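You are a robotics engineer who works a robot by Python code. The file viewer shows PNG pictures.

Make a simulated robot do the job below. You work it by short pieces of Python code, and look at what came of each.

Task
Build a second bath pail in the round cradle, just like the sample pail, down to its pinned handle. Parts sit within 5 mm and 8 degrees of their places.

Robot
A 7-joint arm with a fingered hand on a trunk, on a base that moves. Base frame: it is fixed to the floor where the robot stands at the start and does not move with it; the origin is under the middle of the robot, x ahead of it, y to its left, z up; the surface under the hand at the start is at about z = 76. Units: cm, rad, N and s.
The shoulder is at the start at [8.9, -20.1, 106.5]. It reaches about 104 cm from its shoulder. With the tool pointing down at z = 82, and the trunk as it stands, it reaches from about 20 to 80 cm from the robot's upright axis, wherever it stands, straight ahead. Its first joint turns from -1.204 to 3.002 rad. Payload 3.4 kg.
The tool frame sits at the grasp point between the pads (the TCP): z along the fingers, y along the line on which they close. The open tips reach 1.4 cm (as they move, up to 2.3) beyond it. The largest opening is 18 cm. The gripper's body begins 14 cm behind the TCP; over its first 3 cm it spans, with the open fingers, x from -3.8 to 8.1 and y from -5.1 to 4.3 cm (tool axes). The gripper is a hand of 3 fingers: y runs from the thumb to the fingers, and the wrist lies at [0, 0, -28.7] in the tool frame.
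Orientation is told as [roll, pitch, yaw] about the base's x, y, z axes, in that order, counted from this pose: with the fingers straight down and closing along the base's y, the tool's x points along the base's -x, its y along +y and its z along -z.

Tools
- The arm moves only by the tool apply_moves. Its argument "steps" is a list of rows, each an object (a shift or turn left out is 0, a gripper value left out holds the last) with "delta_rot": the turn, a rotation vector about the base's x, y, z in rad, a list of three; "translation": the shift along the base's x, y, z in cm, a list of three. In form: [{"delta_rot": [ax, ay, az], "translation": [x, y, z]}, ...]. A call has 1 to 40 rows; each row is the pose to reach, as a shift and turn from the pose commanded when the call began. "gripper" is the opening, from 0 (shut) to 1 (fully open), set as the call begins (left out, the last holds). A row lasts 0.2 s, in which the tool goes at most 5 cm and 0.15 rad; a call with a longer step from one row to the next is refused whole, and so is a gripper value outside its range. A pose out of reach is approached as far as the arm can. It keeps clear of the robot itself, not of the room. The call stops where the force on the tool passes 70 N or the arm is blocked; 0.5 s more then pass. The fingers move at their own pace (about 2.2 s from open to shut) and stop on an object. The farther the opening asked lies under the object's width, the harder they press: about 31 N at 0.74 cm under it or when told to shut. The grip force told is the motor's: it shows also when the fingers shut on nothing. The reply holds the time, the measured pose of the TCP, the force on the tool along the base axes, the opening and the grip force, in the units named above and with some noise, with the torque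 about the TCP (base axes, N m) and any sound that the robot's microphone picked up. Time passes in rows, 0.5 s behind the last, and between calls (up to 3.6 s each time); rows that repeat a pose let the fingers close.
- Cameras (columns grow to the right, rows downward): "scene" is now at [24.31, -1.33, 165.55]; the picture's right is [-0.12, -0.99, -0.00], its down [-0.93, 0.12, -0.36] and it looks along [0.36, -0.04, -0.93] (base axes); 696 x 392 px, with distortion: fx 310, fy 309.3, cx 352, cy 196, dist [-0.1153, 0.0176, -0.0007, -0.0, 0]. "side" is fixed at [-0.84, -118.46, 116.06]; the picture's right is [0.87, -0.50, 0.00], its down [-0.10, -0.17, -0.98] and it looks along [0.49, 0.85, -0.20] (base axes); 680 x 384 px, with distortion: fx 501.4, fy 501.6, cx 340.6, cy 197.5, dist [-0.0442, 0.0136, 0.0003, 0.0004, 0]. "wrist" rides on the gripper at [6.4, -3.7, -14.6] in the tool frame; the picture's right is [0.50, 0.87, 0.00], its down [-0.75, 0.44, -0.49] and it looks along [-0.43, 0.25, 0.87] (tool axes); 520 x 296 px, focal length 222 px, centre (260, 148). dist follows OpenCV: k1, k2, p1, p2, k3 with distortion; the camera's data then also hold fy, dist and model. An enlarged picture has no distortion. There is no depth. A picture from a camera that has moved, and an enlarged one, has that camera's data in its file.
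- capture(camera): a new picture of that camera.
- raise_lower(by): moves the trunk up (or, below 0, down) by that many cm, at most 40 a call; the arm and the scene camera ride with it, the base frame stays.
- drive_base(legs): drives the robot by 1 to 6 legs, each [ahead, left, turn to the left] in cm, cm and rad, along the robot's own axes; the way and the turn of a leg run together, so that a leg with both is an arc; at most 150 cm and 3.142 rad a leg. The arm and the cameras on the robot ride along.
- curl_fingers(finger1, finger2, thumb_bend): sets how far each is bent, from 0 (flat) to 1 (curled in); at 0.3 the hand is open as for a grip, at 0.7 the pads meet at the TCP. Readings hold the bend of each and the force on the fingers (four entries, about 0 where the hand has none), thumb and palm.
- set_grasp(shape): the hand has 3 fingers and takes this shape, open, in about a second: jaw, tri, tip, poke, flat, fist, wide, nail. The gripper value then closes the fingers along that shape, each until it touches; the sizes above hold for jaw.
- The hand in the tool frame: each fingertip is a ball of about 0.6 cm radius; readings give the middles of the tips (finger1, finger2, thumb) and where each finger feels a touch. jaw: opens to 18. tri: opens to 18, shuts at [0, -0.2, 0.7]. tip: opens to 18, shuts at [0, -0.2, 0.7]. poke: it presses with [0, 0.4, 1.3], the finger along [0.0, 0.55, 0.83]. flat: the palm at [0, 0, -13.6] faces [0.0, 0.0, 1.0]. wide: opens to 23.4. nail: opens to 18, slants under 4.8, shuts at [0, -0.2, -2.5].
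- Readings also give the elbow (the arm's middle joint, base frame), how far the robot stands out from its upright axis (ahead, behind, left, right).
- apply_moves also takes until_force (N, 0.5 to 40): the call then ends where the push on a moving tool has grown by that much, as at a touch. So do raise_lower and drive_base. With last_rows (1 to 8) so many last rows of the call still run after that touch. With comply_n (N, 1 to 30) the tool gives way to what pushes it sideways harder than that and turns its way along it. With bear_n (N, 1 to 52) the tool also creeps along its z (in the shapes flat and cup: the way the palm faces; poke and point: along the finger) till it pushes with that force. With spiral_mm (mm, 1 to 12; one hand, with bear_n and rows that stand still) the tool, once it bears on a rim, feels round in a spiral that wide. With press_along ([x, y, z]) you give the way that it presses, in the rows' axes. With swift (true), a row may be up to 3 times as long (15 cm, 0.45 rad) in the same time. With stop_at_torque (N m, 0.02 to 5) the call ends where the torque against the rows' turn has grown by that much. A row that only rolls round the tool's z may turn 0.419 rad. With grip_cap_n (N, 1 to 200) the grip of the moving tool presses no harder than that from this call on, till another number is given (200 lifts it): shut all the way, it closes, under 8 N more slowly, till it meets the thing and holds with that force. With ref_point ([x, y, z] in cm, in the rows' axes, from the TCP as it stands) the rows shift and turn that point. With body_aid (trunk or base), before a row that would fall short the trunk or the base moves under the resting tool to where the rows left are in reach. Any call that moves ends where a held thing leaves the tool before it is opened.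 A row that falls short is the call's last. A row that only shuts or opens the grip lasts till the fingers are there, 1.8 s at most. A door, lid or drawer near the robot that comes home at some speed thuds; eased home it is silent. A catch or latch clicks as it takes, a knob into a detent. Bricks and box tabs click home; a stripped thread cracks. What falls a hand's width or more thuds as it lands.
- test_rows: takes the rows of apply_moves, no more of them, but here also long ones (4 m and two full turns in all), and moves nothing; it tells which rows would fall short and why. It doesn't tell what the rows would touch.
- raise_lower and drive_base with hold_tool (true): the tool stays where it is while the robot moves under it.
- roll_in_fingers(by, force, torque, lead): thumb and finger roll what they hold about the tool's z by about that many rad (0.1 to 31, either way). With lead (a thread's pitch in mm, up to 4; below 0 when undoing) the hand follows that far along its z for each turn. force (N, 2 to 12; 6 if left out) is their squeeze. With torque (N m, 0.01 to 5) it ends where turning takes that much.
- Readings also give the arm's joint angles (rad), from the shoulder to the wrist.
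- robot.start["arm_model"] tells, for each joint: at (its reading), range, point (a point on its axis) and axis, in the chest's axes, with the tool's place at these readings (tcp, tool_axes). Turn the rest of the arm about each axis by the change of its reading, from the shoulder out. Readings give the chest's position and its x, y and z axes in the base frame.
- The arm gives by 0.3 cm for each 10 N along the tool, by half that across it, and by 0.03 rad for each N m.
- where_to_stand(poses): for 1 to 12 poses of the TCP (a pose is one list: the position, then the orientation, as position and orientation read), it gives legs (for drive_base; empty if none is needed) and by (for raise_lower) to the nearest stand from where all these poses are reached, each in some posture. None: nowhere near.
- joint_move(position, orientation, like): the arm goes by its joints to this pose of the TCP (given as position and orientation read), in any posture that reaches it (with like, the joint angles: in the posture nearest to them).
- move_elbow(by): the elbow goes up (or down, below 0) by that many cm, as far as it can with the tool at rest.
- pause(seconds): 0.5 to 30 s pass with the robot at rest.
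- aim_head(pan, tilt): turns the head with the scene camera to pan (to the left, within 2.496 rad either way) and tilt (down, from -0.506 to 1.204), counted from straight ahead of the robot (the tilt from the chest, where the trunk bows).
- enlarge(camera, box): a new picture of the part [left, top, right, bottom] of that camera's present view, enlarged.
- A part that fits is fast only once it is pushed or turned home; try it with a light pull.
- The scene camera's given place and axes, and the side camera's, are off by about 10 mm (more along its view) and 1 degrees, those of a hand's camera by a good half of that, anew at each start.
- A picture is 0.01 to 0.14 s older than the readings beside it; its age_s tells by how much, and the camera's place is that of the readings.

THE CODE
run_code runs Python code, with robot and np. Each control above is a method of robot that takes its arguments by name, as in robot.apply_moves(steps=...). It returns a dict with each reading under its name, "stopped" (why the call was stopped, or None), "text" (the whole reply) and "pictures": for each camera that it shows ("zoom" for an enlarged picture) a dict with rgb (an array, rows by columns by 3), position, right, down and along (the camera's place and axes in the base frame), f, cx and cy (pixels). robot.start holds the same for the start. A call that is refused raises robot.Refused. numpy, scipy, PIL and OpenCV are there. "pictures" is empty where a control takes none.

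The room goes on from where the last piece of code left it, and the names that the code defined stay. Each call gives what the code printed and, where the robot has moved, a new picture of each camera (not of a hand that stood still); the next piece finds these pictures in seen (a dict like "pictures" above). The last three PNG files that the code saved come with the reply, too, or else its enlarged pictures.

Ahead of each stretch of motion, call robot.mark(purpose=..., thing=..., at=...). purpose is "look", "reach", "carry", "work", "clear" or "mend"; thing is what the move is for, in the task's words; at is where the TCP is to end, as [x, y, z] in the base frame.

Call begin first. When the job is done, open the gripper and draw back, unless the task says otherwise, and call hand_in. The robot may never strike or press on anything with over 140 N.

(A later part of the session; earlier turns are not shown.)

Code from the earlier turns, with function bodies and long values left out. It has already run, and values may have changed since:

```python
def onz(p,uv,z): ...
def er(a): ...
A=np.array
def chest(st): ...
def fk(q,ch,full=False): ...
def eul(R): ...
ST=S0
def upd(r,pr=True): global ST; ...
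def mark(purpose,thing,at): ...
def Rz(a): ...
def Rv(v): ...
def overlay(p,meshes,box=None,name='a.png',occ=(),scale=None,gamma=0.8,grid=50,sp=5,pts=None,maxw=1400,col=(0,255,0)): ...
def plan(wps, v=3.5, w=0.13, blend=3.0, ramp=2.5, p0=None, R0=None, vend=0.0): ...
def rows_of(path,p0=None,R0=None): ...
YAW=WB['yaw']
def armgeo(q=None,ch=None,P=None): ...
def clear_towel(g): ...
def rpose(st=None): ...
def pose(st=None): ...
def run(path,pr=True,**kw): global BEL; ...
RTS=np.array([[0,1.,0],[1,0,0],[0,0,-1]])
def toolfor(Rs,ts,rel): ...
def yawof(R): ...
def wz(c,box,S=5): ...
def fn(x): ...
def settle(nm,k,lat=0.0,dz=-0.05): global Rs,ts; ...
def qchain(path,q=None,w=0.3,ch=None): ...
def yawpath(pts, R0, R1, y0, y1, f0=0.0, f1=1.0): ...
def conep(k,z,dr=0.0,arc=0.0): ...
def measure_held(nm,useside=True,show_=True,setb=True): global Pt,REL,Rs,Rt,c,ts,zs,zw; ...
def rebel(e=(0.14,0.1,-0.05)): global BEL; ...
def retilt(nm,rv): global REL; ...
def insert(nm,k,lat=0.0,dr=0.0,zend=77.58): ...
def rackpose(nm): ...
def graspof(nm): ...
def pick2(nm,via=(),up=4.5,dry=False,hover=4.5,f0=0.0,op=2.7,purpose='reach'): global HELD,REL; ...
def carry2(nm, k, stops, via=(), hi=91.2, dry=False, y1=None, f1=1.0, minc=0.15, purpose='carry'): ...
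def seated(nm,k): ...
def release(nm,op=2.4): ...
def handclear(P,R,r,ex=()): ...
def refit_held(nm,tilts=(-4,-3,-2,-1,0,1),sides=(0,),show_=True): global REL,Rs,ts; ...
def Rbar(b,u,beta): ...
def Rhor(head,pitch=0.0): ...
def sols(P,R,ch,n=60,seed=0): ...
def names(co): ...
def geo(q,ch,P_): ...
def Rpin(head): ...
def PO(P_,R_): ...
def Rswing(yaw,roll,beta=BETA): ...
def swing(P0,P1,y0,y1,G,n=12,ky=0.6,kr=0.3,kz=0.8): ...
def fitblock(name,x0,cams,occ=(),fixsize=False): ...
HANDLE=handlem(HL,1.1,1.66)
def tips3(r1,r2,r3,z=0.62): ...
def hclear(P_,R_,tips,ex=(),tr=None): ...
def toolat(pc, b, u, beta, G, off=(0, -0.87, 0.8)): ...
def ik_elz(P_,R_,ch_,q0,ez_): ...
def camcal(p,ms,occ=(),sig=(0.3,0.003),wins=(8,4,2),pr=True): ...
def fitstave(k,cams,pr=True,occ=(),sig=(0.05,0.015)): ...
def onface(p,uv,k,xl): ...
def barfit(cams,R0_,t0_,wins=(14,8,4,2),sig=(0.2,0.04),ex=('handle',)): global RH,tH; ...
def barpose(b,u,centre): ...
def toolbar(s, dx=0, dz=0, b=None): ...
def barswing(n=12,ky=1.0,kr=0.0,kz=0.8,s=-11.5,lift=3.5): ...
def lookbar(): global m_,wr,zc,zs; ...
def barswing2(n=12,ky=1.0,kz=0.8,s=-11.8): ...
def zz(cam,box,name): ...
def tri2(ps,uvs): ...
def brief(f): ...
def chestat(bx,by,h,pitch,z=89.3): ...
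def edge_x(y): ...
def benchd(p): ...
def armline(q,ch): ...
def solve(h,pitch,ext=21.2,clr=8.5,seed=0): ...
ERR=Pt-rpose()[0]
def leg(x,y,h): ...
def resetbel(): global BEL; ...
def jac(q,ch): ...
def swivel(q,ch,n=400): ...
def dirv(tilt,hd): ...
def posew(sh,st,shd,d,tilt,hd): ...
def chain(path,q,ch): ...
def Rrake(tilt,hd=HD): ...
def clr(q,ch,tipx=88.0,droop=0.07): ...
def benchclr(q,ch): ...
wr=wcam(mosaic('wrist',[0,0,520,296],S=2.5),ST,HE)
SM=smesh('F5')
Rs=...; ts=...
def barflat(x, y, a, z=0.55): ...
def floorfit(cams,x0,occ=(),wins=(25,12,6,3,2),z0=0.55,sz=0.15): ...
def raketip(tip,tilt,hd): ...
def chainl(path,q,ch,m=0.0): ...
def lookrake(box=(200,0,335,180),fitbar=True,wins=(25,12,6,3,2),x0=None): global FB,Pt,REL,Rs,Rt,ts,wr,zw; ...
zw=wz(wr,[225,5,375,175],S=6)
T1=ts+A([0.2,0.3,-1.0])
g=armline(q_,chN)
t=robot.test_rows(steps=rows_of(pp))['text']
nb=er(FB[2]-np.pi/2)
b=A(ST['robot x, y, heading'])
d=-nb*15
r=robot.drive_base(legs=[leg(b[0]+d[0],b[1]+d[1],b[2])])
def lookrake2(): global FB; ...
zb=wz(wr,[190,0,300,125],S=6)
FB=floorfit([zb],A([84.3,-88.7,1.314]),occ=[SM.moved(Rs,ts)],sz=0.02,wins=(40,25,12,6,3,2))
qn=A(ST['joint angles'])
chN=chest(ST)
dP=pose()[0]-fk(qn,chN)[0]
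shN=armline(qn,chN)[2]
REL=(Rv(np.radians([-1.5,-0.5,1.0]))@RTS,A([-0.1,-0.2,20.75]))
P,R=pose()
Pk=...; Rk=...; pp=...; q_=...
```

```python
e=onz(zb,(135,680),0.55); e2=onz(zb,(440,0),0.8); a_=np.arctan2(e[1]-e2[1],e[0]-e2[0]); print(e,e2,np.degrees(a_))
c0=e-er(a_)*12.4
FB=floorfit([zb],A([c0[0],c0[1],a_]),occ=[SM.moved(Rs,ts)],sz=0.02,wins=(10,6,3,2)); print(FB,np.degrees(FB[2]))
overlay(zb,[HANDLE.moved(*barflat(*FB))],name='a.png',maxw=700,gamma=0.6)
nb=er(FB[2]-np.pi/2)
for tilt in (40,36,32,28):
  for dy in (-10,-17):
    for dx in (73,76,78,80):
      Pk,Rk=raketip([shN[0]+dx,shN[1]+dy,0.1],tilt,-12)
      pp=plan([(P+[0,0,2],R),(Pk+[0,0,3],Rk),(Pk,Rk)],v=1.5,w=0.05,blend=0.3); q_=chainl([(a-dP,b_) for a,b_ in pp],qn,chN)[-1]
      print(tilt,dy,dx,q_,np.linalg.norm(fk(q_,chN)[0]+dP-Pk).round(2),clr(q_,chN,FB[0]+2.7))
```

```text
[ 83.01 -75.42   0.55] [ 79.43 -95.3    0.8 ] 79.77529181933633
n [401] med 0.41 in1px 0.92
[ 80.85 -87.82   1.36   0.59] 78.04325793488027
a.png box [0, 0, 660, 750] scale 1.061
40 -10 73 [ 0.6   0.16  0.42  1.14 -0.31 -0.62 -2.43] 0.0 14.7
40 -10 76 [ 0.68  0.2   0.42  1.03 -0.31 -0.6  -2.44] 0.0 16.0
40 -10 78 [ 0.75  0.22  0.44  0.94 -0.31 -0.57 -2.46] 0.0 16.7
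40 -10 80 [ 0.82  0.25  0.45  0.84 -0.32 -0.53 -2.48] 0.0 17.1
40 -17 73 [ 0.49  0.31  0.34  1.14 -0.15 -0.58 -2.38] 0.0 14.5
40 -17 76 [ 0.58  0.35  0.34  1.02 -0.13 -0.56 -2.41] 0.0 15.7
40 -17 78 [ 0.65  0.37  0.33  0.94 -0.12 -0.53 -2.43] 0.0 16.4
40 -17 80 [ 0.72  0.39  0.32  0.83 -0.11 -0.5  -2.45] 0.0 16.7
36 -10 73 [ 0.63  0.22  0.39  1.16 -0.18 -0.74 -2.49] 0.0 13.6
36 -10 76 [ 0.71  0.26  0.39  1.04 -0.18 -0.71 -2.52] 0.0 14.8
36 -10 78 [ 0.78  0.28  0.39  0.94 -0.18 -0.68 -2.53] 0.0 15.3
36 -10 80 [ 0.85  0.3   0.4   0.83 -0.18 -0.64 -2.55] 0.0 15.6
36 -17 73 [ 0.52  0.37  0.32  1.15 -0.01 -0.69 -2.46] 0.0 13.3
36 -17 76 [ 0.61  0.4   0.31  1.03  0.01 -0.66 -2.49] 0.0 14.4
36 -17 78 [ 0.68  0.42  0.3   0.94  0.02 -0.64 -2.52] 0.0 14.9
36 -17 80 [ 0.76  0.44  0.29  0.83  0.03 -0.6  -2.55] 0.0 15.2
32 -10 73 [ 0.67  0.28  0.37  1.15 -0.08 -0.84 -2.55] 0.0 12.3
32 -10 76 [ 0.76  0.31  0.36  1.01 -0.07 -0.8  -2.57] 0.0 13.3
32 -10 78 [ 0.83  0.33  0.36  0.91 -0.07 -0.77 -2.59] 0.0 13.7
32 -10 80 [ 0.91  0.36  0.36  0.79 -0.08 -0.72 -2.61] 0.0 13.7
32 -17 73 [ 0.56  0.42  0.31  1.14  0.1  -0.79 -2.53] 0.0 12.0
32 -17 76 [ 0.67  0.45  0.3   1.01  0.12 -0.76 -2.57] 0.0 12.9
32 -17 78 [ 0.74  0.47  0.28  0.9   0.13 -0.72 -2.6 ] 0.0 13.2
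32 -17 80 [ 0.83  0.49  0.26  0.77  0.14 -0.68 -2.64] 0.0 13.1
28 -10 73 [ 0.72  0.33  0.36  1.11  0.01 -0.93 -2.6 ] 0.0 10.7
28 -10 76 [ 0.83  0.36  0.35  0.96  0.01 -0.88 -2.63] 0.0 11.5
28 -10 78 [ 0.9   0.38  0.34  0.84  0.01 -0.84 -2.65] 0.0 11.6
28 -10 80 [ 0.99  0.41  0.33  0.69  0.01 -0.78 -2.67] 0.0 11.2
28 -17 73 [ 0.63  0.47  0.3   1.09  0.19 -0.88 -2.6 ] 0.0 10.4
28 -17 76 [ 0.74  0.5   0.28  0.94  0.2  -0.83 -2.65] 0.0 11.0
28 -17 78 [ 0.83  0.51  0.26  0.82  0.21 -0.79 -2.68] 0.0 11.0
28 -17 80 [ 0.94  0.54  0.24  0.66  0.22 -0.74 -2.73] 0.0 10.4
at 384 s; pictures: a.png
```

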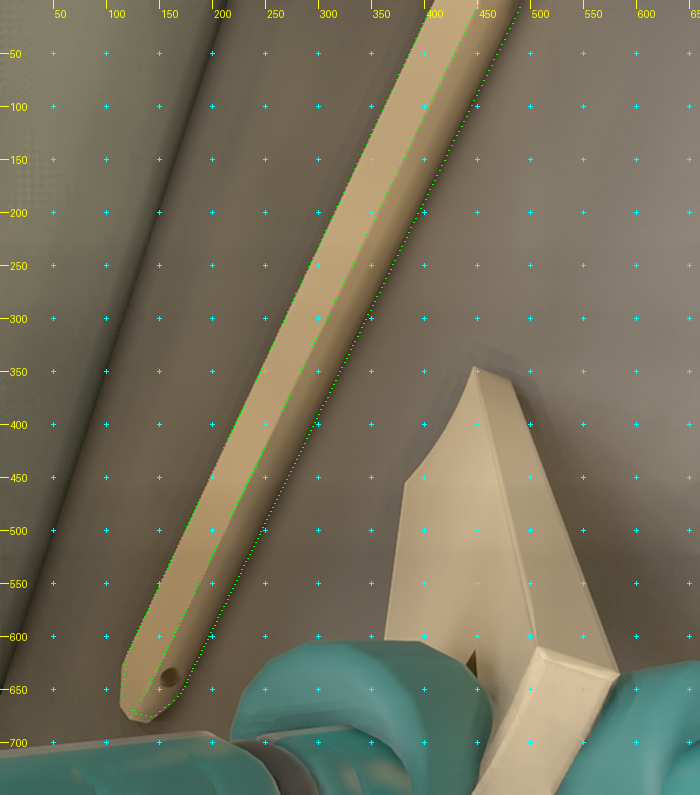

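```python
P,R=pose()
REL=(Rv(np.radians([-0.5,-0.3,1.0]))@RTS,A([0.0,-0.55,20.76]))
Pu,Ru=raketip([shN[0]+78.5,shN[1]-17,3.6],35,-12)
Pm,Rm=raketip([shN[0]+80.5,shN[1]-18,2.8],50,-13)
pp=plan([(Pm,Rm),(Pu,Ru)],v=2.0,w=0.06,blend=1.5); print(len(pp),[round((a+b_@REL[1])[2],1) for a,b_ in pp])
t=robot.test_rows(steps=rows_of(pp))['text']; print(t)
if 'every row' in t:
    mark('mend','handle',Pu+[13,-3,-3])
    run(pp); resetbel()
    g=armline(A(ST['joint angles']),chest(ST)); print(g[2:],clr(A(ST['joint angles']),chest(ST),83.6))
    lookrake(box=(190,0,340,175),fitbar=False)
```

```text
9 [np.float64(0.5), np.float64(1.3), np.float64(2.5), np.float64(2.9), np.float64(3.0), np.float64(3.2), np.float64(3.4), np.float64(3.5), np.float64(3.6)]
every row is in reach
fingertips at the last pose, as now bent (base frame): [[59.1, -82.1, 20.1], [59.3, -81.5, 20.1], [60.3, -82.1, 20.7]]
t 386.0 stop None 
 pos [59.02, -81.8, 20.54] ori [-0.605, -0.001, 1.358] F [0.2, -0.4, -0.4] M [0.03, 0.0, 0.01] w 1.12 gf 15.4 
 tips [[0.32, 0.13, 0.5], [-0.29, 0.12, 0.46], [0.01, -1.25, 0.58]] ff [10.4, 10.6, 0.0, 0.0, 23.0, 0.0] 
 q [0.635, 0.45, 0.298, 1.091, 0.073, -0.77, -2.524] elbow [7.55, -78.15, 54.53]
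 extra {'touch': [[0.25, -0.24, 0.77], [-0.15, -0.29, 0.7], [0.03, -1.22, 0.55]], "joints allow a turn about the tool's z of": [6.283, -2.793]}
(array([ -7.11, -67.82,  88.58]), array([  4.81, -79.61,  53.92]), array([  7.69, -78.33,  54.49]), array([ 42.65, -78.22,  44.6 ])) 15.2
n [430] med 0.37 in1px 0.93
in hand [-0.47 -0.38 20.77] [-1.   -1.82  1.63] tip [ 71.21 -84.43   3.49] lowest 3.28
a.png box [0, 0, 900, 1050] scale 0.952
at 386 s; pictures: scene, wrist, side, a.png
```

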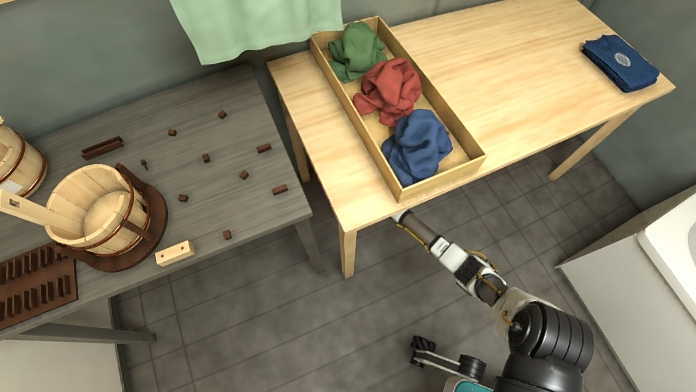

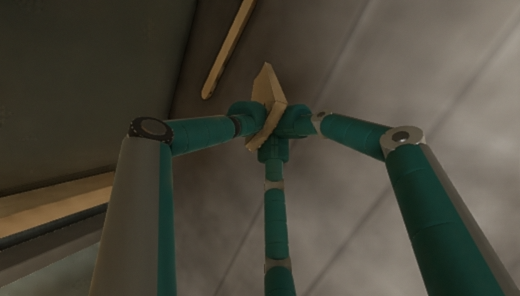

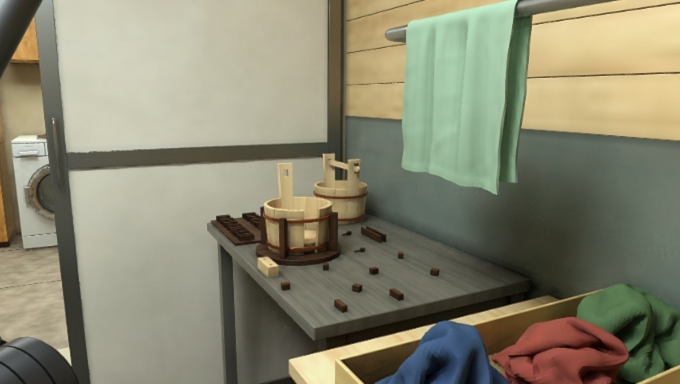

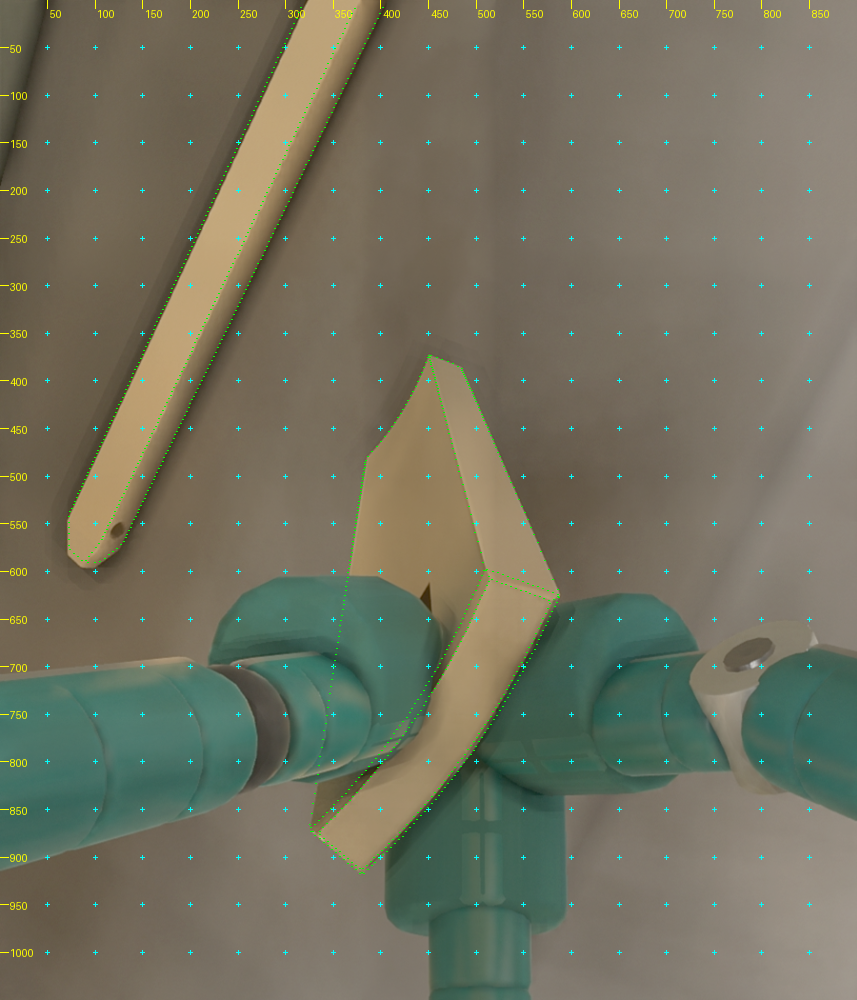

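```python
b=A(ST['robot x, y, heading']); nb=er(FB[2]-np.pi/2)
d=A([FB[0],FB[1],0])+nb*3.2+er(FB[2])*0.1-ts
mark('mend','handle',pose()[0]+[d[0],d[1],-3])
r=robot.drive_base(legs=[leg(b[0]+d[0],b[1]+d[1],b[2])]); upd(r,False); resetbel(); print(ST['robot x, y, heading'],ST['stopped'])
lookrake(box=(225,0,385,175),fitbar=False)
FB=floorfit([zw],FB[:3],occ=[SM.moved(Rs,ts)],sz=0.02,wins=(12,6,3,2)); print(FB)
overlay(zw,[SM.moved(Rs,ts),HANDLE.moved(*barflat(*FB))],name='a.png',maxw=900,gamma=0.6)
print('across',(ts-[FB[0],FB[1],0])@nb,'along',(ts-[FB[0],FB[1],0])@er(FB[2]))
```

```text
[-21.46, -67.83, 0.687] None
n [425] med 0.40 in1px 0.94
in hand [-0.65 -0.36 20.75] [-1.06 -2.36  1.71] tip [ 83.82 -88.43   3.63] lowest 3.41
a.png box [0, 0, 960, 1050] scale 0.938
n [327] med 0.57 in1px 0.91
[ 80.8  -87.66   1.36   0.52]
a.png box [0, 0, 960, 1050] scale 0.938
across 3.114317180929901 along -0.11868427106689816
at 388 s; pictures: scene, wrist, side, a.png
```

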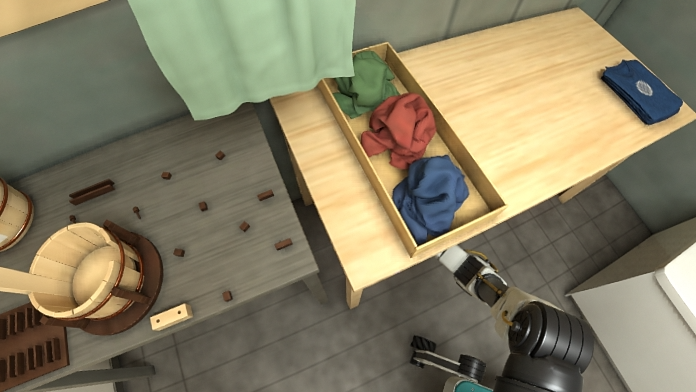

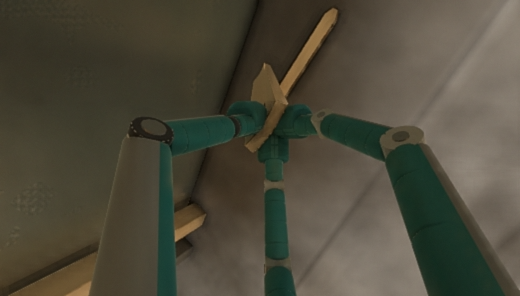

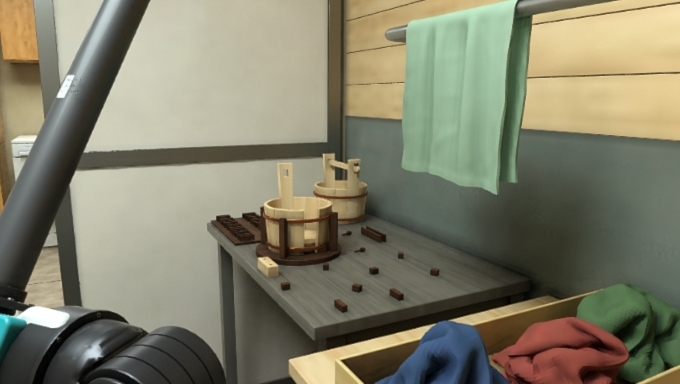

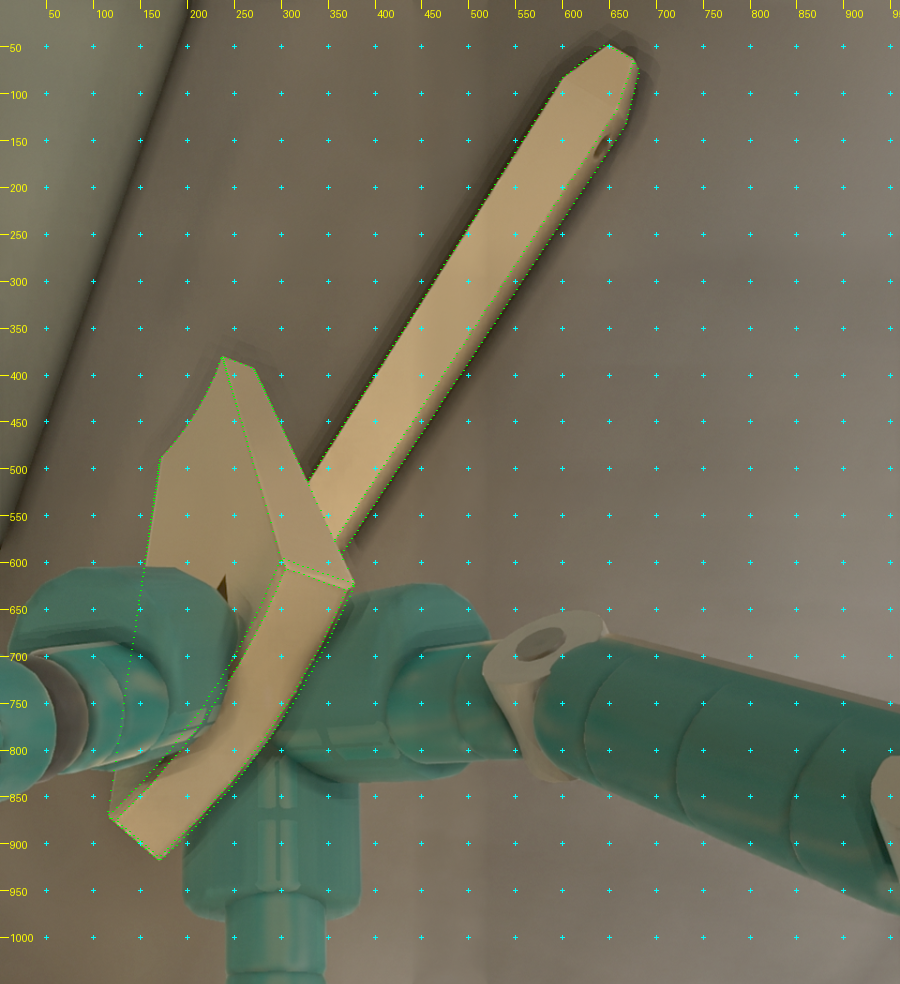

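```python
def tippose(xy,tilt,hd,low=0.1):
    Pk,Rk=raketip([xy[0],xy[1],0],tilt,hd); z=SM.moved(Rk@REL[0],Pk+Rk@REL[1]).V[:,2].min(); return Pk+[0,0,low-z],Rk
C0=A([FB[0],FB[1],0]); hdg=np.degrees(FB[2])-90
P1,R1=tippose(C0+nb*3.0,33,hdg,1.6); P2,R2=tippose(C0+nb*2.5,32.5,hdg,0.15); P3,R3=tippose(C0+nb*0,32,hdg,0.1); P4,R4=tippose(C0-nb*10,28,hdg,0.1)
pp=plan([(P1,R1,1.2),(P2,R2,0.6),(P3,R3,0.8),(P4,R4,1.5)],v=1.5,w=0.05,blend=0.4,ramp=1.5)
qn=A(ST['joint angles']); chN=chest(ST); dP=pose()[0]-fk(qn,chN)[0]
qs=chainl([(a-dP,b_) for a,b_ in pp],qn,chN); print(len(pp),qs[-1],min(min(benchd(g[2]+t*(g[3]-g[2])) for t in np.linspace(0,1,30)) for g in [armline(q_,chN) for q_ in qs]))
t=robot.test_rows(steps=rows_of(pp))['text']; print(t)
def lookrake2():
    global FB,nb
    lookrake(box=(215,0,375,175),fitbar=False)
    hd_=np.arctan2(-Rs[1,2],-Rs[0,2]); c0=ts-er(hd_)*1.9
    FB=floorfit([zw],A([c0[0],c0[1],FB[2]]),occ=[SM.moved(Rs,ts)],sz=0.02,wins=(25,12,6,3,2))
    nb=er(FB[2]-np.pi/2); print('bar',FB,np.degrees(FB[2]).round(1),'across',(ts-[FB[0],FB[1],0])@nb,'along',(ts-[FB[0],FB[1],0])@er(FB[2]))
    overlay(zw,[SM.moved(Rs,ts),HANDLE.moved(*barflat(*FB))],name='a.png',maxw=900,gamma=0.6)
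if 'every row' in t:
    mark('mend','handle',P4)
    run(pp); resetbel(); lookrake2()
```

```text
14 [ 0.43  0.34  0.33  1.4   0.08 -0.96 -2.5 ] 14.321840180332773
every row is in reach
fingertips at the last pose, as now bent (base frame): [[60.9, -83.8, 18.0], [61.0, -83.2, 18.0], [62.2, -83.8, 18.6]]
t 391.8 stop None 
 pos [60.88, -83.42, 18.5] ori [-0.489, -0.001, 1.358] F [-0.9, 0.0, 0.9] M [0.0, 0.01, -0.03] w 1.13 gf 15.6 
 tips [[0.32, 0.13, 0.5], [-0.29, 0.12, 0.46], [0.01, -1.25, 0.58]] ff [12.6, 12.4, 0.1, 0.0, 22.9, 0.1] 
 q [0.429, 0.339, 0.328, 1.398, 0.08, -0.951, -2.494] elbow [12.19, -84.18, 52.51]
 extra {'touch': [[0.12, -0.19, 0.51], [-0.25, -0.25, 0.51], [0.03, -1.23, 0.56]], "joints allow a turn about the tool's z of": [6.283, -2.618]}
n [425] med 0.36 in1px 0.92
in hand [-0.81 -0.71 20.74] [-0.09 -2.84  1.64] tip [ 71.42 -85.34   0.35] lowest 0.15
a.png box [0, 0, 960, 1050] scale 0.938
n [306] med 0.48 in1px 0.80
bar [ 69.66 -85.15   1.4    0.52] 80.4 across 1.7730471827273697 along 0.10158868406680943
a.png box [0, 0, 960, 1050] scale 0.938
at 392 s; pictures: scene, wrist, side, a.png
```

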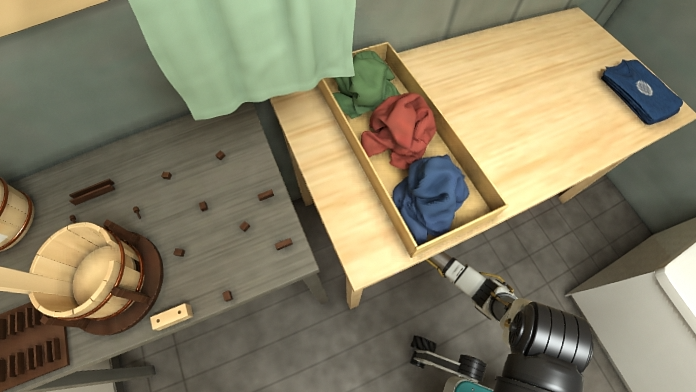

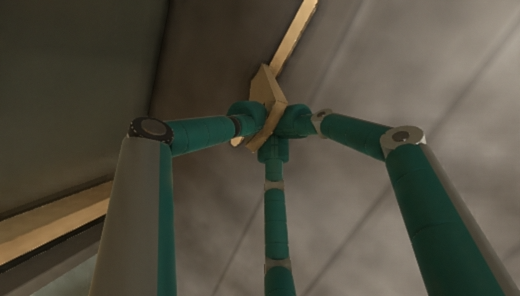

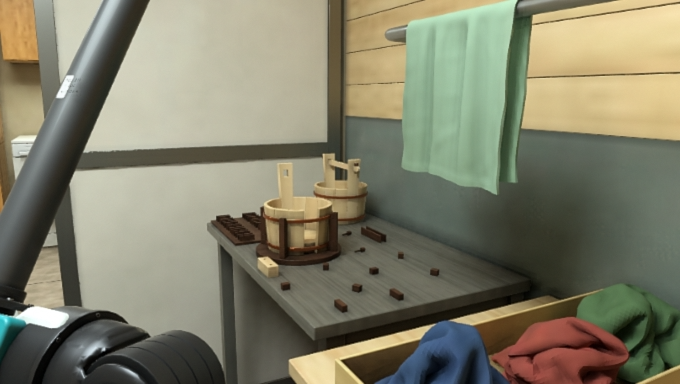

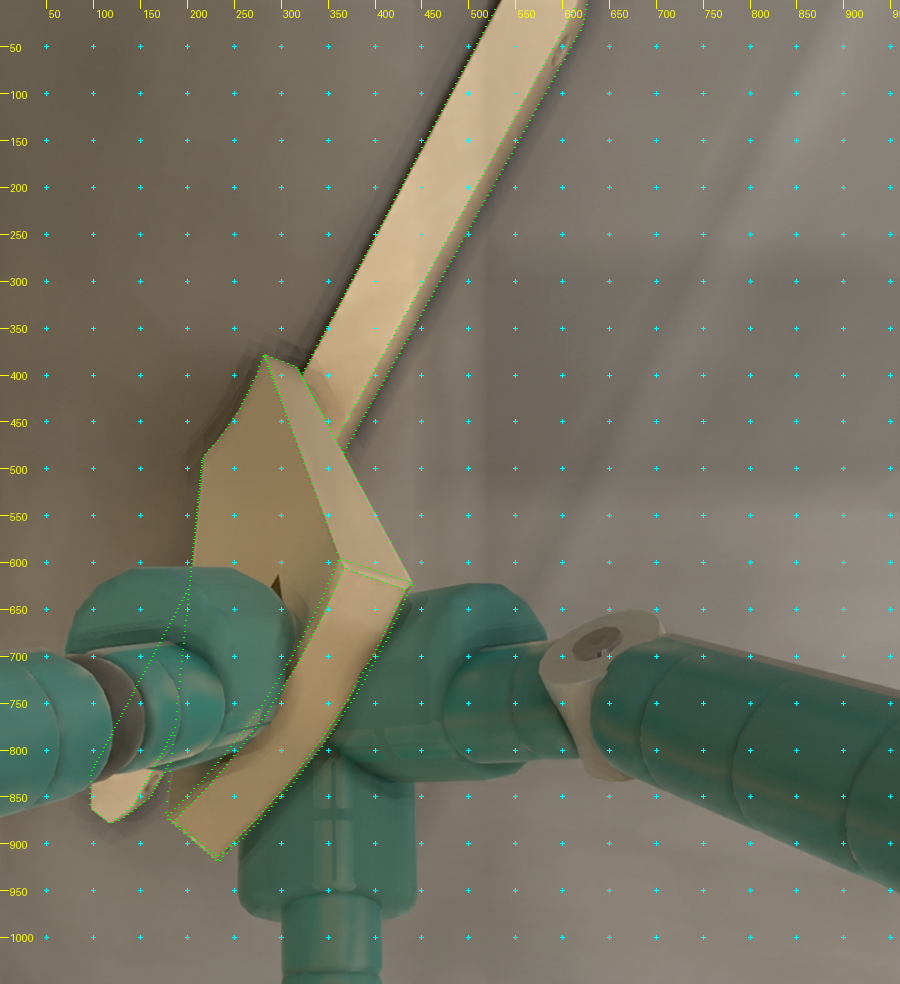

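```python
b=A(ST['robot x, y, heading']); d=-er(np.radians(-8))*42
mark('mend','handle',pose()[0]+d)
r=robot.drive_base(legs=[leg(b[0]+d[0],b[1]+d[1],b[2])]); upd(r); resetbel(); print(ST['robot x, y, heading'])
lookrake2()
```

```text
t 394.5 stop None 
 pos [19.69, -77.55, 18.45] ori [-0.489, -0.003, 1.358] F [-0.6, -0.7, 0.7] M [0.0, 0.0, -0.01] w 1.07 gf 14.9 
 tips [[0.32, 0.13, 0.5], [-0.29, 0.12, 0.46], [-0.1, -1.1, 0.62]] ff [11.7, 11.6, 0.0, 0.1, 21.7, 0.1] 
 q [0.433, 0.34, 0.328, 1.391, 0.084, -0.948, -2.496] elbow [-28.89, -78.21, 52.55]
 extra {'touch': [[0.22, -0.12, 0.6], [-0.22, -0.18, 0.52], [-0.03, -1.12, 0.48]]}
[-62.49, -61.86, 0.687]
n [309] med 0.20 in1px 0.89
in hand [-1.   -0.96 20.76] [ 0.67 -3.4   1.3 ] tip [ 30.51 -79.3    0.4 ] lowest 0.19
a.png box [0, 0, 960, 1050] scale 0.938
n [57] med 0.60 in1px 0.70
bar [ 28.12 -79.17   1.47   0.55] 84.4 across 2.389006862930056 along 0.10713526626662859
a.png box [0, 0, 960, 1050] scale 0.938
at 394 s; pictures: scene, wrist, side, a.png
```

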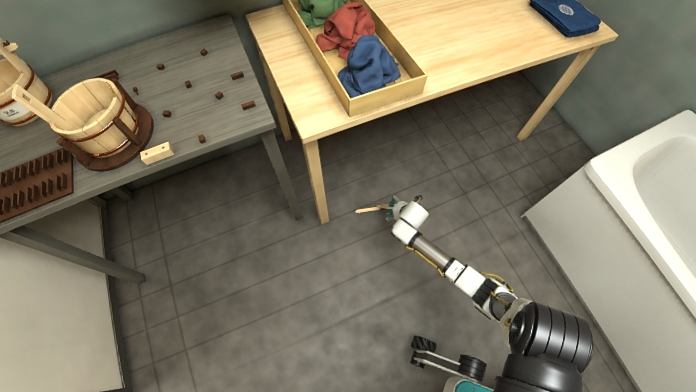

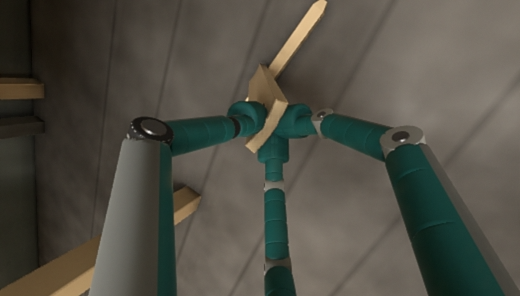

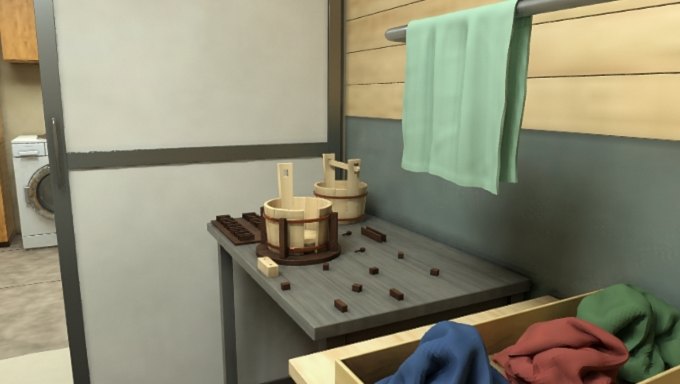

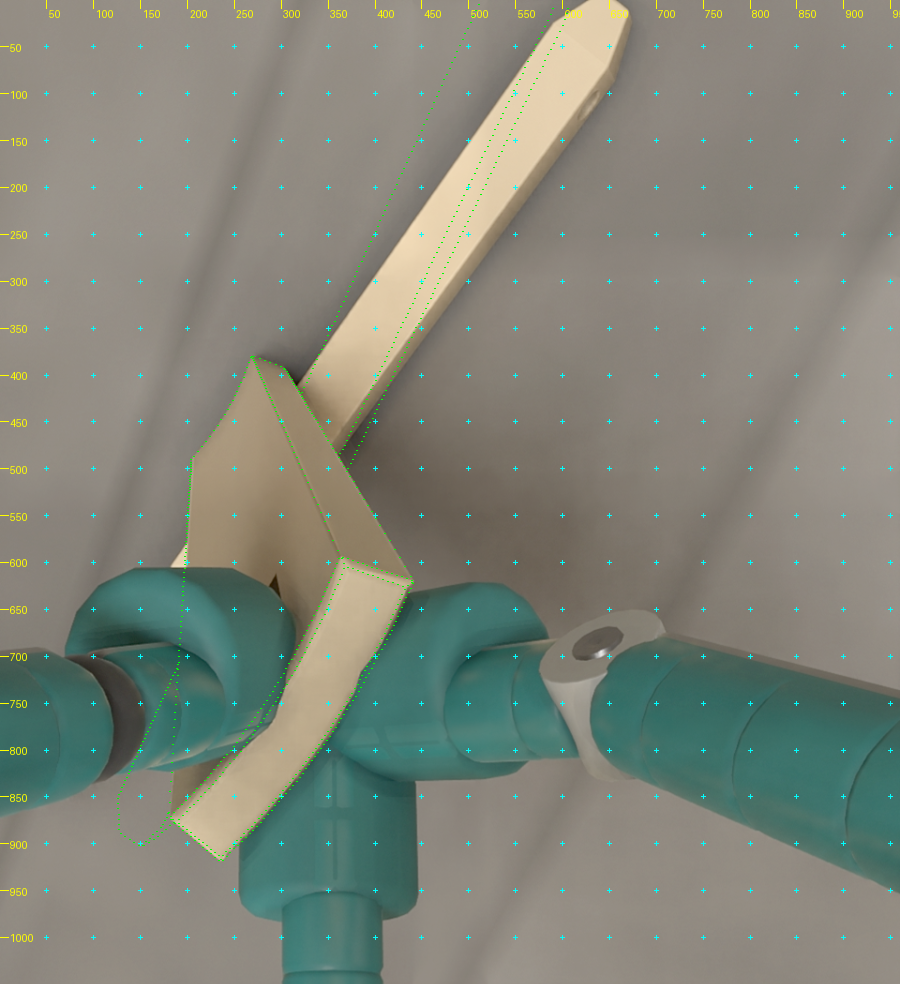

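```python
e=onz(zw,(655,5),0.8); e2=onz(zw,(335,440),1.1); a_=np.arctan2(e2[1]-e[1],e2[0]-e[0]); c0=e+er(a_)*12.4
FB=floorfit([zw],A([c0[0],c0[1],a_]),occ=[SM.moved(Rs,ts)],sz=0.02,wins=(12,6,3,2)); nb=er(FB[2]-np.pi/2)
print('bar',FB,np.degrees(FB[2]).round(1),'across',(ts-[FB[0],FB[1],0])@nb,'along',(ts-[FB[0],FB[1],0])@er(FB[2]))
overlay(zw,[SM.moved(Rs,ts),HANDLE.moved(*barflat(*FB))],name='a.png',maxw=700,gamma=0.6)
qn=A(ST['joint angles']); chN=chest(ST); dP=pose()[0]-fk(qn,chN)[0]; shN=armline(qn,chN)[2]; print(shN)
hdg=np.degrees(FB[2])-90
T0=ts*[1,1,0]
P2,R2=tippose(T0-nb*3+er(FB[2])*0.6,26.5,-15,0.15); P3,R3=tippose(T0-nb*16+er(FB[2])*1.0,18,-18,0.15)
P4,R4=tippose(T0-nb*14.5+er(FB[2])*1.0,18,-18,3.5)
pp=plan([(P2,R2,1.2),(P3,R3,1.8)],v=1.8,w=0.05,blend=0.6,ramp=1.5)
qs=chainl([(a-dP,b_) for a,b_ in pp],qn,chN); print(len(pp),qs[-1],armline(qs[-1],chN)[3])
print(robot.test_rows(steps=rows_of(pp))['text'])
```

```text
n [285] med 0.72 in1px 0.75
bar [ 28.76 -78.81   1.26   0.52] 72.5 across 1.813642477995527 along 0.056360616820949117
a.png box [0, 0, 960, 1050] scale 0.729
[-35.75 -65.98  88.69]
10 [ 0.34  0.17  0.32  1.71  0.02 -1.29 -2.39] [-38.81 -76.97  51.92]
every row is in reach
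fingertips at the last pose, as now bent (base frame): [[8.0, -72.0, 19.5], [8.2, -71.5, 19.5], [9.2, -72.1, 19.7]]
at 394 s; pictures: scene, wrist, side, a.png
```

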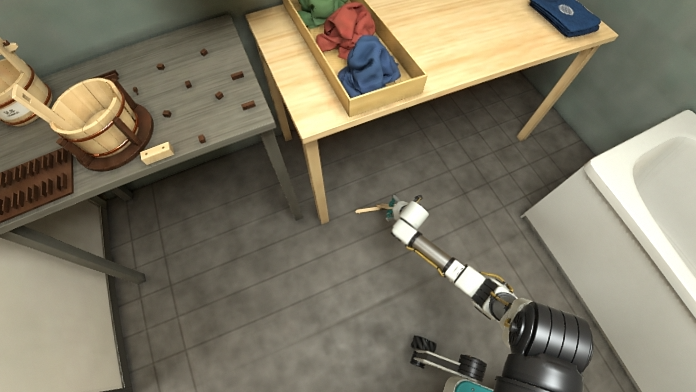

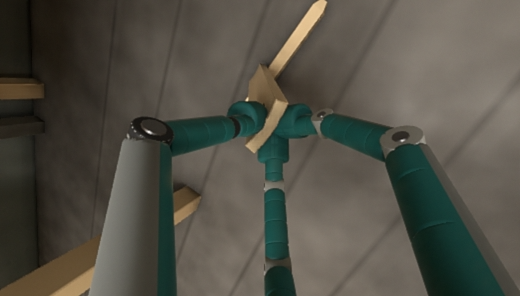

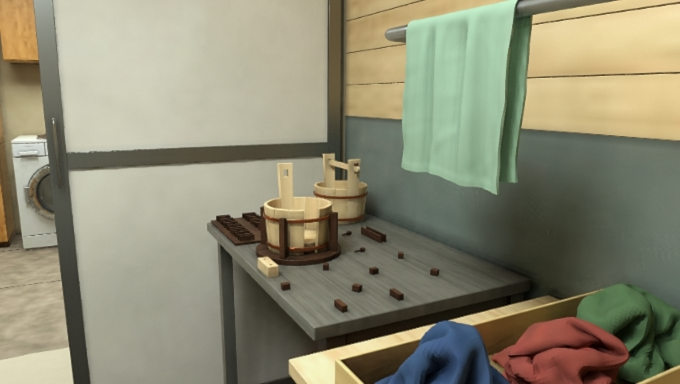

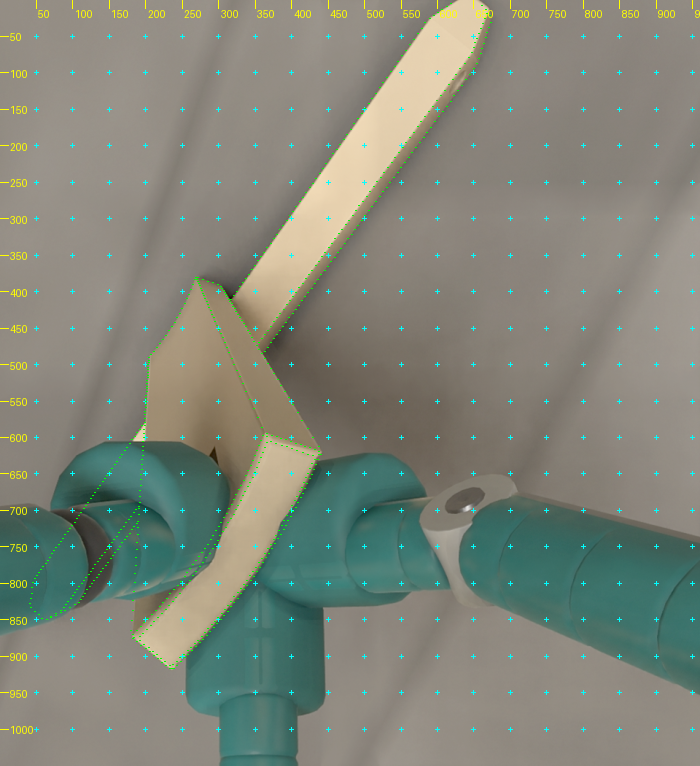

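```python
P2,R2=tippose(T0-nb*3+er(FB[2])*0.1,26.5,-15,0.15); P3,R3=tippose(T0-nb*16+er(FB[2])*0.2,18,-17,0.15)
P4,R4=tippose(T0-nb*15+er(FB[2])*0.2,18,-17,4.0)
pp=plan([(P2,R2,1.2),(P3,R3,1.8)],v=1.8,w=0.05,blend=0.6,ramp=1.5)
pp2=plan([(P4,R4)],v=2,w=0.05,p0=P3,R0=R3,ramp=1.5)
mark('mend','handle',P4)
run(pp+pp2); resetbel()
lookrake(box=(215,0,375,175),fitbar=False)
c0=T0-nb*17.7
FB=floorfit([zw],A([c0[0],c0[1],FB[2]]),occ=[SM.moved(Rs,ts)],sz=0.02,wins=(25,12,6,3,2)); print(FB,np.degrees(FB[2]))
overlay(zw,[SM.moved(Rs,ts),HANDLE.moved(*barflat(*FB))],name='a.png',maxw=700,gamma=0.6)
```

```text
t 397.7 stop None 
 pos [8.91, -72.96, 23.95] ori [-0.311, 0.002, 1.28] F [0.8, -0.6, 0.2] M [0.01, 0.01, 0.02] w 1.15 gf 16.7 
 tips [[0.32, 0.13, 0.5], [-0.29, 0.12, 0.46], [-0.1, -1.1, 0.62]] ff [13.0, 13.4, 0.0, 0.1, 23.8, 0.0] 
 q [0.314, 0.213, 0.349, 1.813, 0.082, -1.379, -2.424] elbow [-35.64, -77.68, 51.46]
 extra {'touch': [[0.21, -0.21, 0.45], [-0.14, -0.19, 0.64], [-0.02, -1.06, 0.53]], "joints allow a turn about the tool's z of": [6.283, -1.745]}
n [323] med 0.19 in1px 0.90
in hand [-0.95 -0.69 20.76] [-0.11 -3.26  1.1 ] tip [ 16.12 -74.63   4.22] lowest 4.06
a.png box [0, 0, 960, 1050] scale 0.938
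n [265] med 0.29 in1px 0.94
[ 13.91 -73.87   1.2    0.53] 68.61293953181521
a.png box [0, 0, 960, 1050] scale 0.729
at 398 s; pictures: scene, wrist, side, a.png
```

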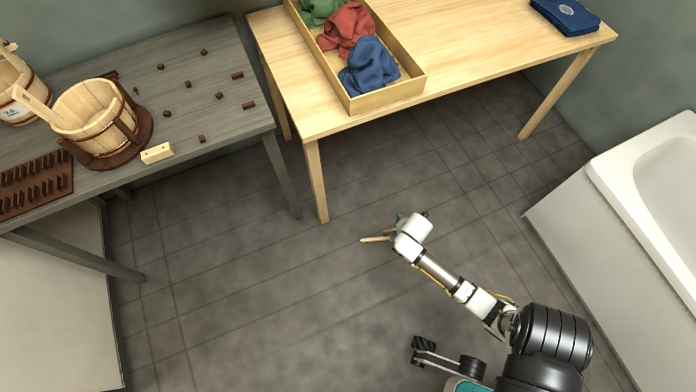

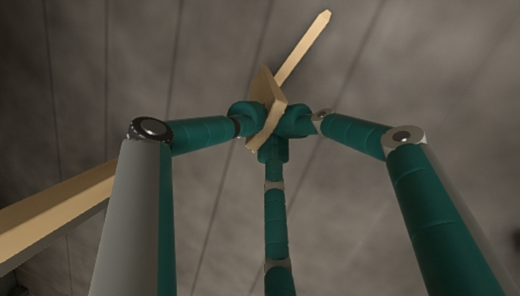

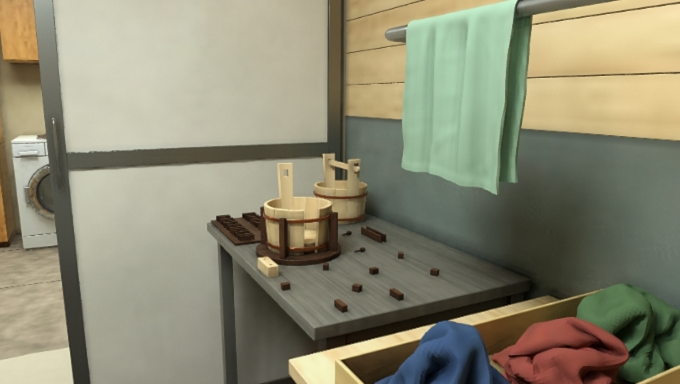

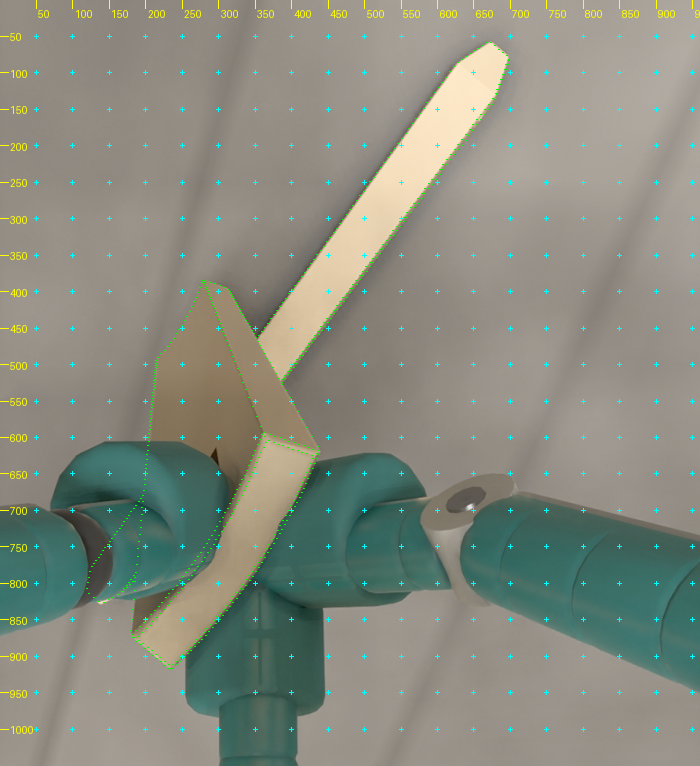

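```python
FBfloor=FB.copy()
mark('carry','tall stave',[53,-12.6,113])
r=robot.raise_lower(by=27); upd(r); resetbel(); print(ST['chest position'],ST['trunk travel left (down, up)'])
if not ST['stopped']:
    lg=leg(-46,12,0); print(lg)
    r=robot.drive_base(legs=[lg]); upd(r); resetbel(); print(ST['robot x, y, heading'],pose()[0])
    r=robot.aim_head(pan=-0.124,tilt=1.196); upd(r,False)
```

```text
t 401.7 stop None 
 pos [8.76, -72.93, 50.78] ori [-0.316, -0.002, 1.278] F [0.4, -0.6, -0.6] M [0.02, 0.0, 0.01] w 1.15 gf 16.4 
 tips [[0.32, 0.13, 0.5], [-0.29, 0.12, 0.46], [-0.03, -1.18, 0.63]] ff [13.2, 13.6, 0.0, 0.1, 23.9, 0.0] 
 q [0.086, 0.7, -0.272, 1.539, 0.37, -1.244, -1.885] elbow [-28.85, -91.39, 86.69]
 extra {'touch': [[0.3, -0.2, 0.56], [-0.26, -0.19, 0.64], [0.0, -1.07, 0.48]]}
[-59.81, -60.59, 116.56] [-27.2, 27.1]
[41.22, 65.24, -0.687]
t 405.9 stop None 
 pos [1.74, -42.48, 50.61] ori [-0.314, -0.003, 0.611] F [-0.7, -0.3, -0.2] M [0.05, -0.03, -0.03] w 1.15 gf 16.2 
 tips [[0.32, 0.13, 0.5], [-0.29, 0.12, 0.46], [-0.03, -1.18, 0.63]] ff [13.0, 13.4, 0.0, 0.1, 23.8, 0.0] 
 q [0.086, 0.702, -0.271, 1.536, 0.375, -1.241, -1.888] elbow [-38.93, -33.83, 86.56]
 extra {'touch': [[0.19, -0.18, 0.58], [-0.28, -0.15, 0.68], [0.01, -1.09, 0.48]]}
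[-48.39, 10.29, 0.026] [  1.97 -43.02  50.43]
at 408 s; pictures: scene, wrist, side
```

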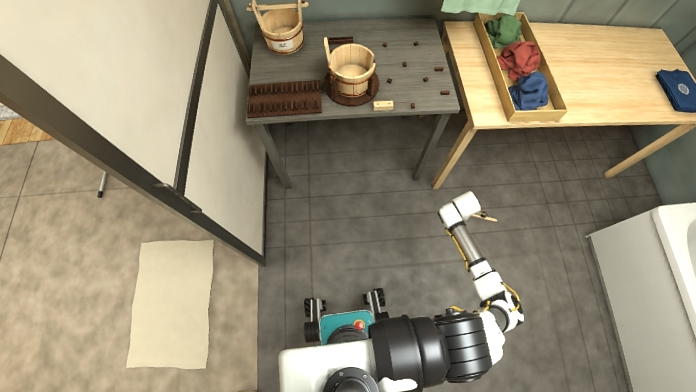

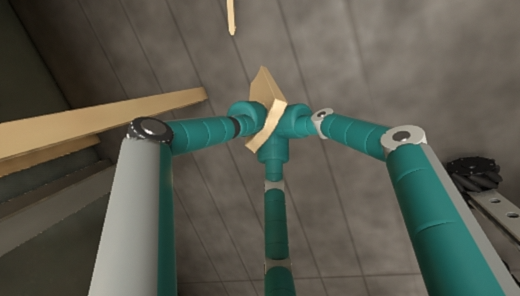

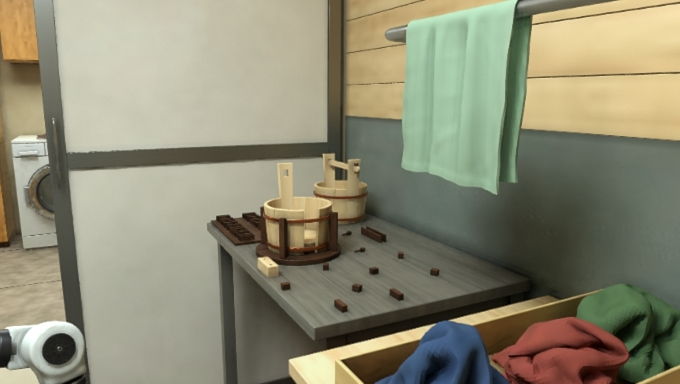

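```python
b=A(ST['robot x, y, heading']); P,R=pose(); y0=yawof(R); print(y0)
qn=A(ST['joint angles']); chN=chest(ST); dP=P-fk(qn,chN)[0]
def torel(Pw,Rw,stand):   # pose that becomes (Pw,Rw) once the base has gone to stand
    b=A(ST['robot x, y, heading']); Q=Rz(b[2]-stand[2]); o=A([stand[0],stand[1],0])+ERR*[1,1,0]
    return A([b[0],b[1],0])+ERR*[1,1,0]+Q@(A(Pw)-o),Q@Rw
STAND=(7.4,12.4,0.0)
Pw,Rw=toolfor(*conep(7,93.0,-0.3),REL); print(Pw,eul(Rw))
Pe,Re=torel(Pw,Rw,STAND)
y1=YAW-np.pi+b[2]
wps=yawpath([P,A([3,-36,75]),Pe],R,Re,y0,y1)
pp=plan(wps,v=3.5,w=0.125,blend=4,ramp=3); print(len(pp))
qs=chainl([(a-dP,b_) for a,b_ in pp],qn,chN,0.03)
for i in list(range(0,len(pp),4))+[len(pp)-1]: print(pp[i][0],qs[i],armline(qs[i],chN)[3],round(pp[i][1][2,0],2))
print(robot.test_rows(steps=rows_of(pp))['text'])
ins=[torel(*toolfor(*conep(7,z),REL),STAND) for z in (88,82,77.6)]
print(robot.test_rows(steps=rows_of(pp[2::3]+[pp[-1]]+ins))['text'])
```

```text
0.6100257708918893
[ 52.76 -13.29 113.64] [-0.09  0.06  3.11]
33
[  1.99 -42.89  50.87] [ 0.09  0.7  -0.26  1.55  0.38 -1.27 -1.87] [-42.16 -34.7   86.87] -0.0
[  2.31 -40.73  58.46] [ 0.2   0.62 -0.18  1.66  0.34 -1.66 -1.54] [-38.88 -32.15  85.11] 0.0
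[  2.68 -38.17  67.4 ] [ 0.38  0.71 -0.27  1.74  0.57 -1.97 -0.96] [-33.77 -34.96  88.42] 0.01
[  2.83 -35.31  76.22] [ 0.71  1.02 -0.61  1.83  1.13 -1.97 -0.18] [-30.24 -42.45  99.74] 0.02
[  1.7  -30.77  84.27] [ 0.96  1.13 -0.76  1.93  1.47 -1.98  0.47] [-29.35 -44.56 105.8 ] 0.03
[  0.58 -26.23  92.32] [ 1.16  1.19 -0.79  2.03  1.71 -1.98  1.1 ] [-29.19 -45.39 109.32] 0.04
[ -0.55 -21.68 100.37] [ 1.39  1.2  -0.82  2.11  1.89 -1.98  1.75] [-28.18 -45.48 112.41] 0.04
[ -1.68 -17.14 108.43] [ 1.73  1.14 -0.97  2.15  2.03 -1.98  2.42] [-25.84 -44.65 117.27] 0.05
[ -2.41 -14.2  113.64] [ 1.98  1.07 -1.11  2.13  2.11 -1.98  2.83] [-24.2  -43.37 121.91] 0.06
[ -2.41 -14.2  113.64] [ 1.98  1.07 -1.11  2.13  2.11 -1.98  2.83] [-24.2  -43.37 121.91] 0.06
every row is in reach
fingertips at the last pose, as now bent (base frame): [[-2.3, -13.6, 113.5], [-2.9, -13.6, 113.5], [-2.6, -12.3, 113.5]]
every row is in reach
fingertips at the last pose, as now bent (base frame): [[-2.3, -12.5, 98.1], [-2.9, -12.5, 98.1], [-2.6, -11.2, 98.1]]
at 408 s; pictures: scene, wrist, side
```

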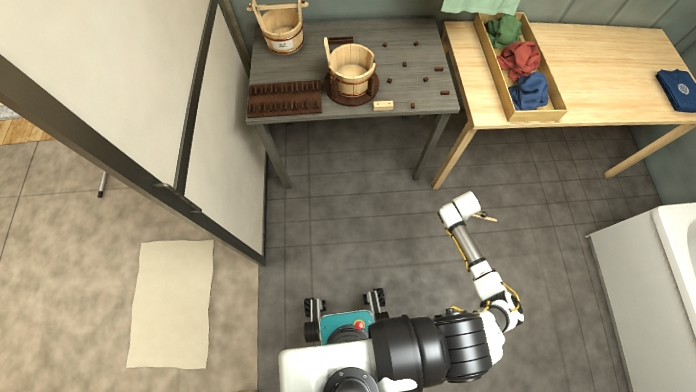

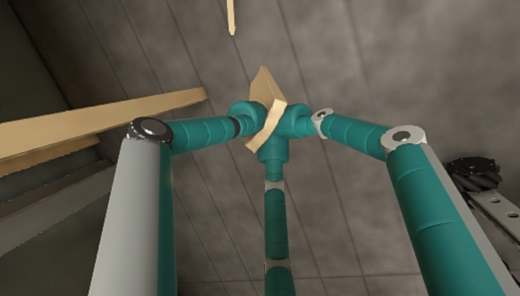

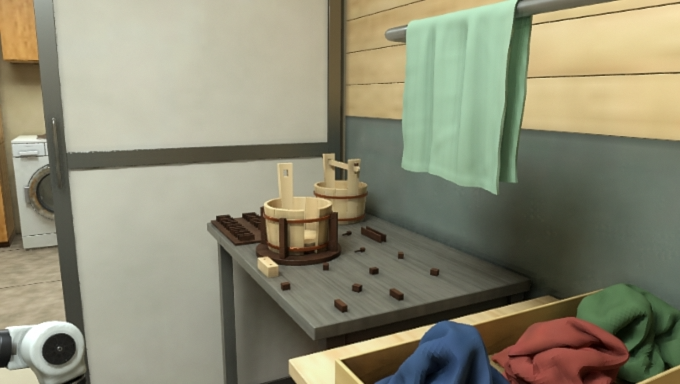

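```python
chS=chestat(STAND[0],STAND[1],0,0.1,116.5)
print(clear_towel(armgeo(qs[-1],chS,fk(qs[-1],chS)[0])) if True else '')
mark('carry','tall stave',Pw)
run(pp); 
print(clear_towel(armgeo(A(ST['joint angles']),chS,fk(A(ST['joint angles']),chS)[0])))
```

```text
[17.6  16.68]
t 415.4 stop None 
 pos [-2.66, -13.77, 113.98] ori [-0.094, 0.057, 3.137] F [-0.2, -0.3, -0.8] M [-0.01, 0.0, 0.03] w 1.15 gf 16.7 
 tips [[0.32, 0.13, 0.5], [-0.29, 0.12, 0.46], [-0.03, -1.18, 0.63]] ff [11.2, 11.5, 0.0, 0.0, 24.1, 0.0] 
 q [2.042, 1.101, -1.227, 2.154, 2.11, -1.911, 2.801] elbow [-23.79, -42.17, 125.84]
 extra {'touch': [[0.23, -0.22, 0.62], [-0.3, -0.19, 0.6], [0.03, -1.08, 0.44]], "joints allow a turn about the tool's z of": [0.175, -5.76]}
[18.05 15.65]
at 415 s; pictures: scene, wrist, side
```

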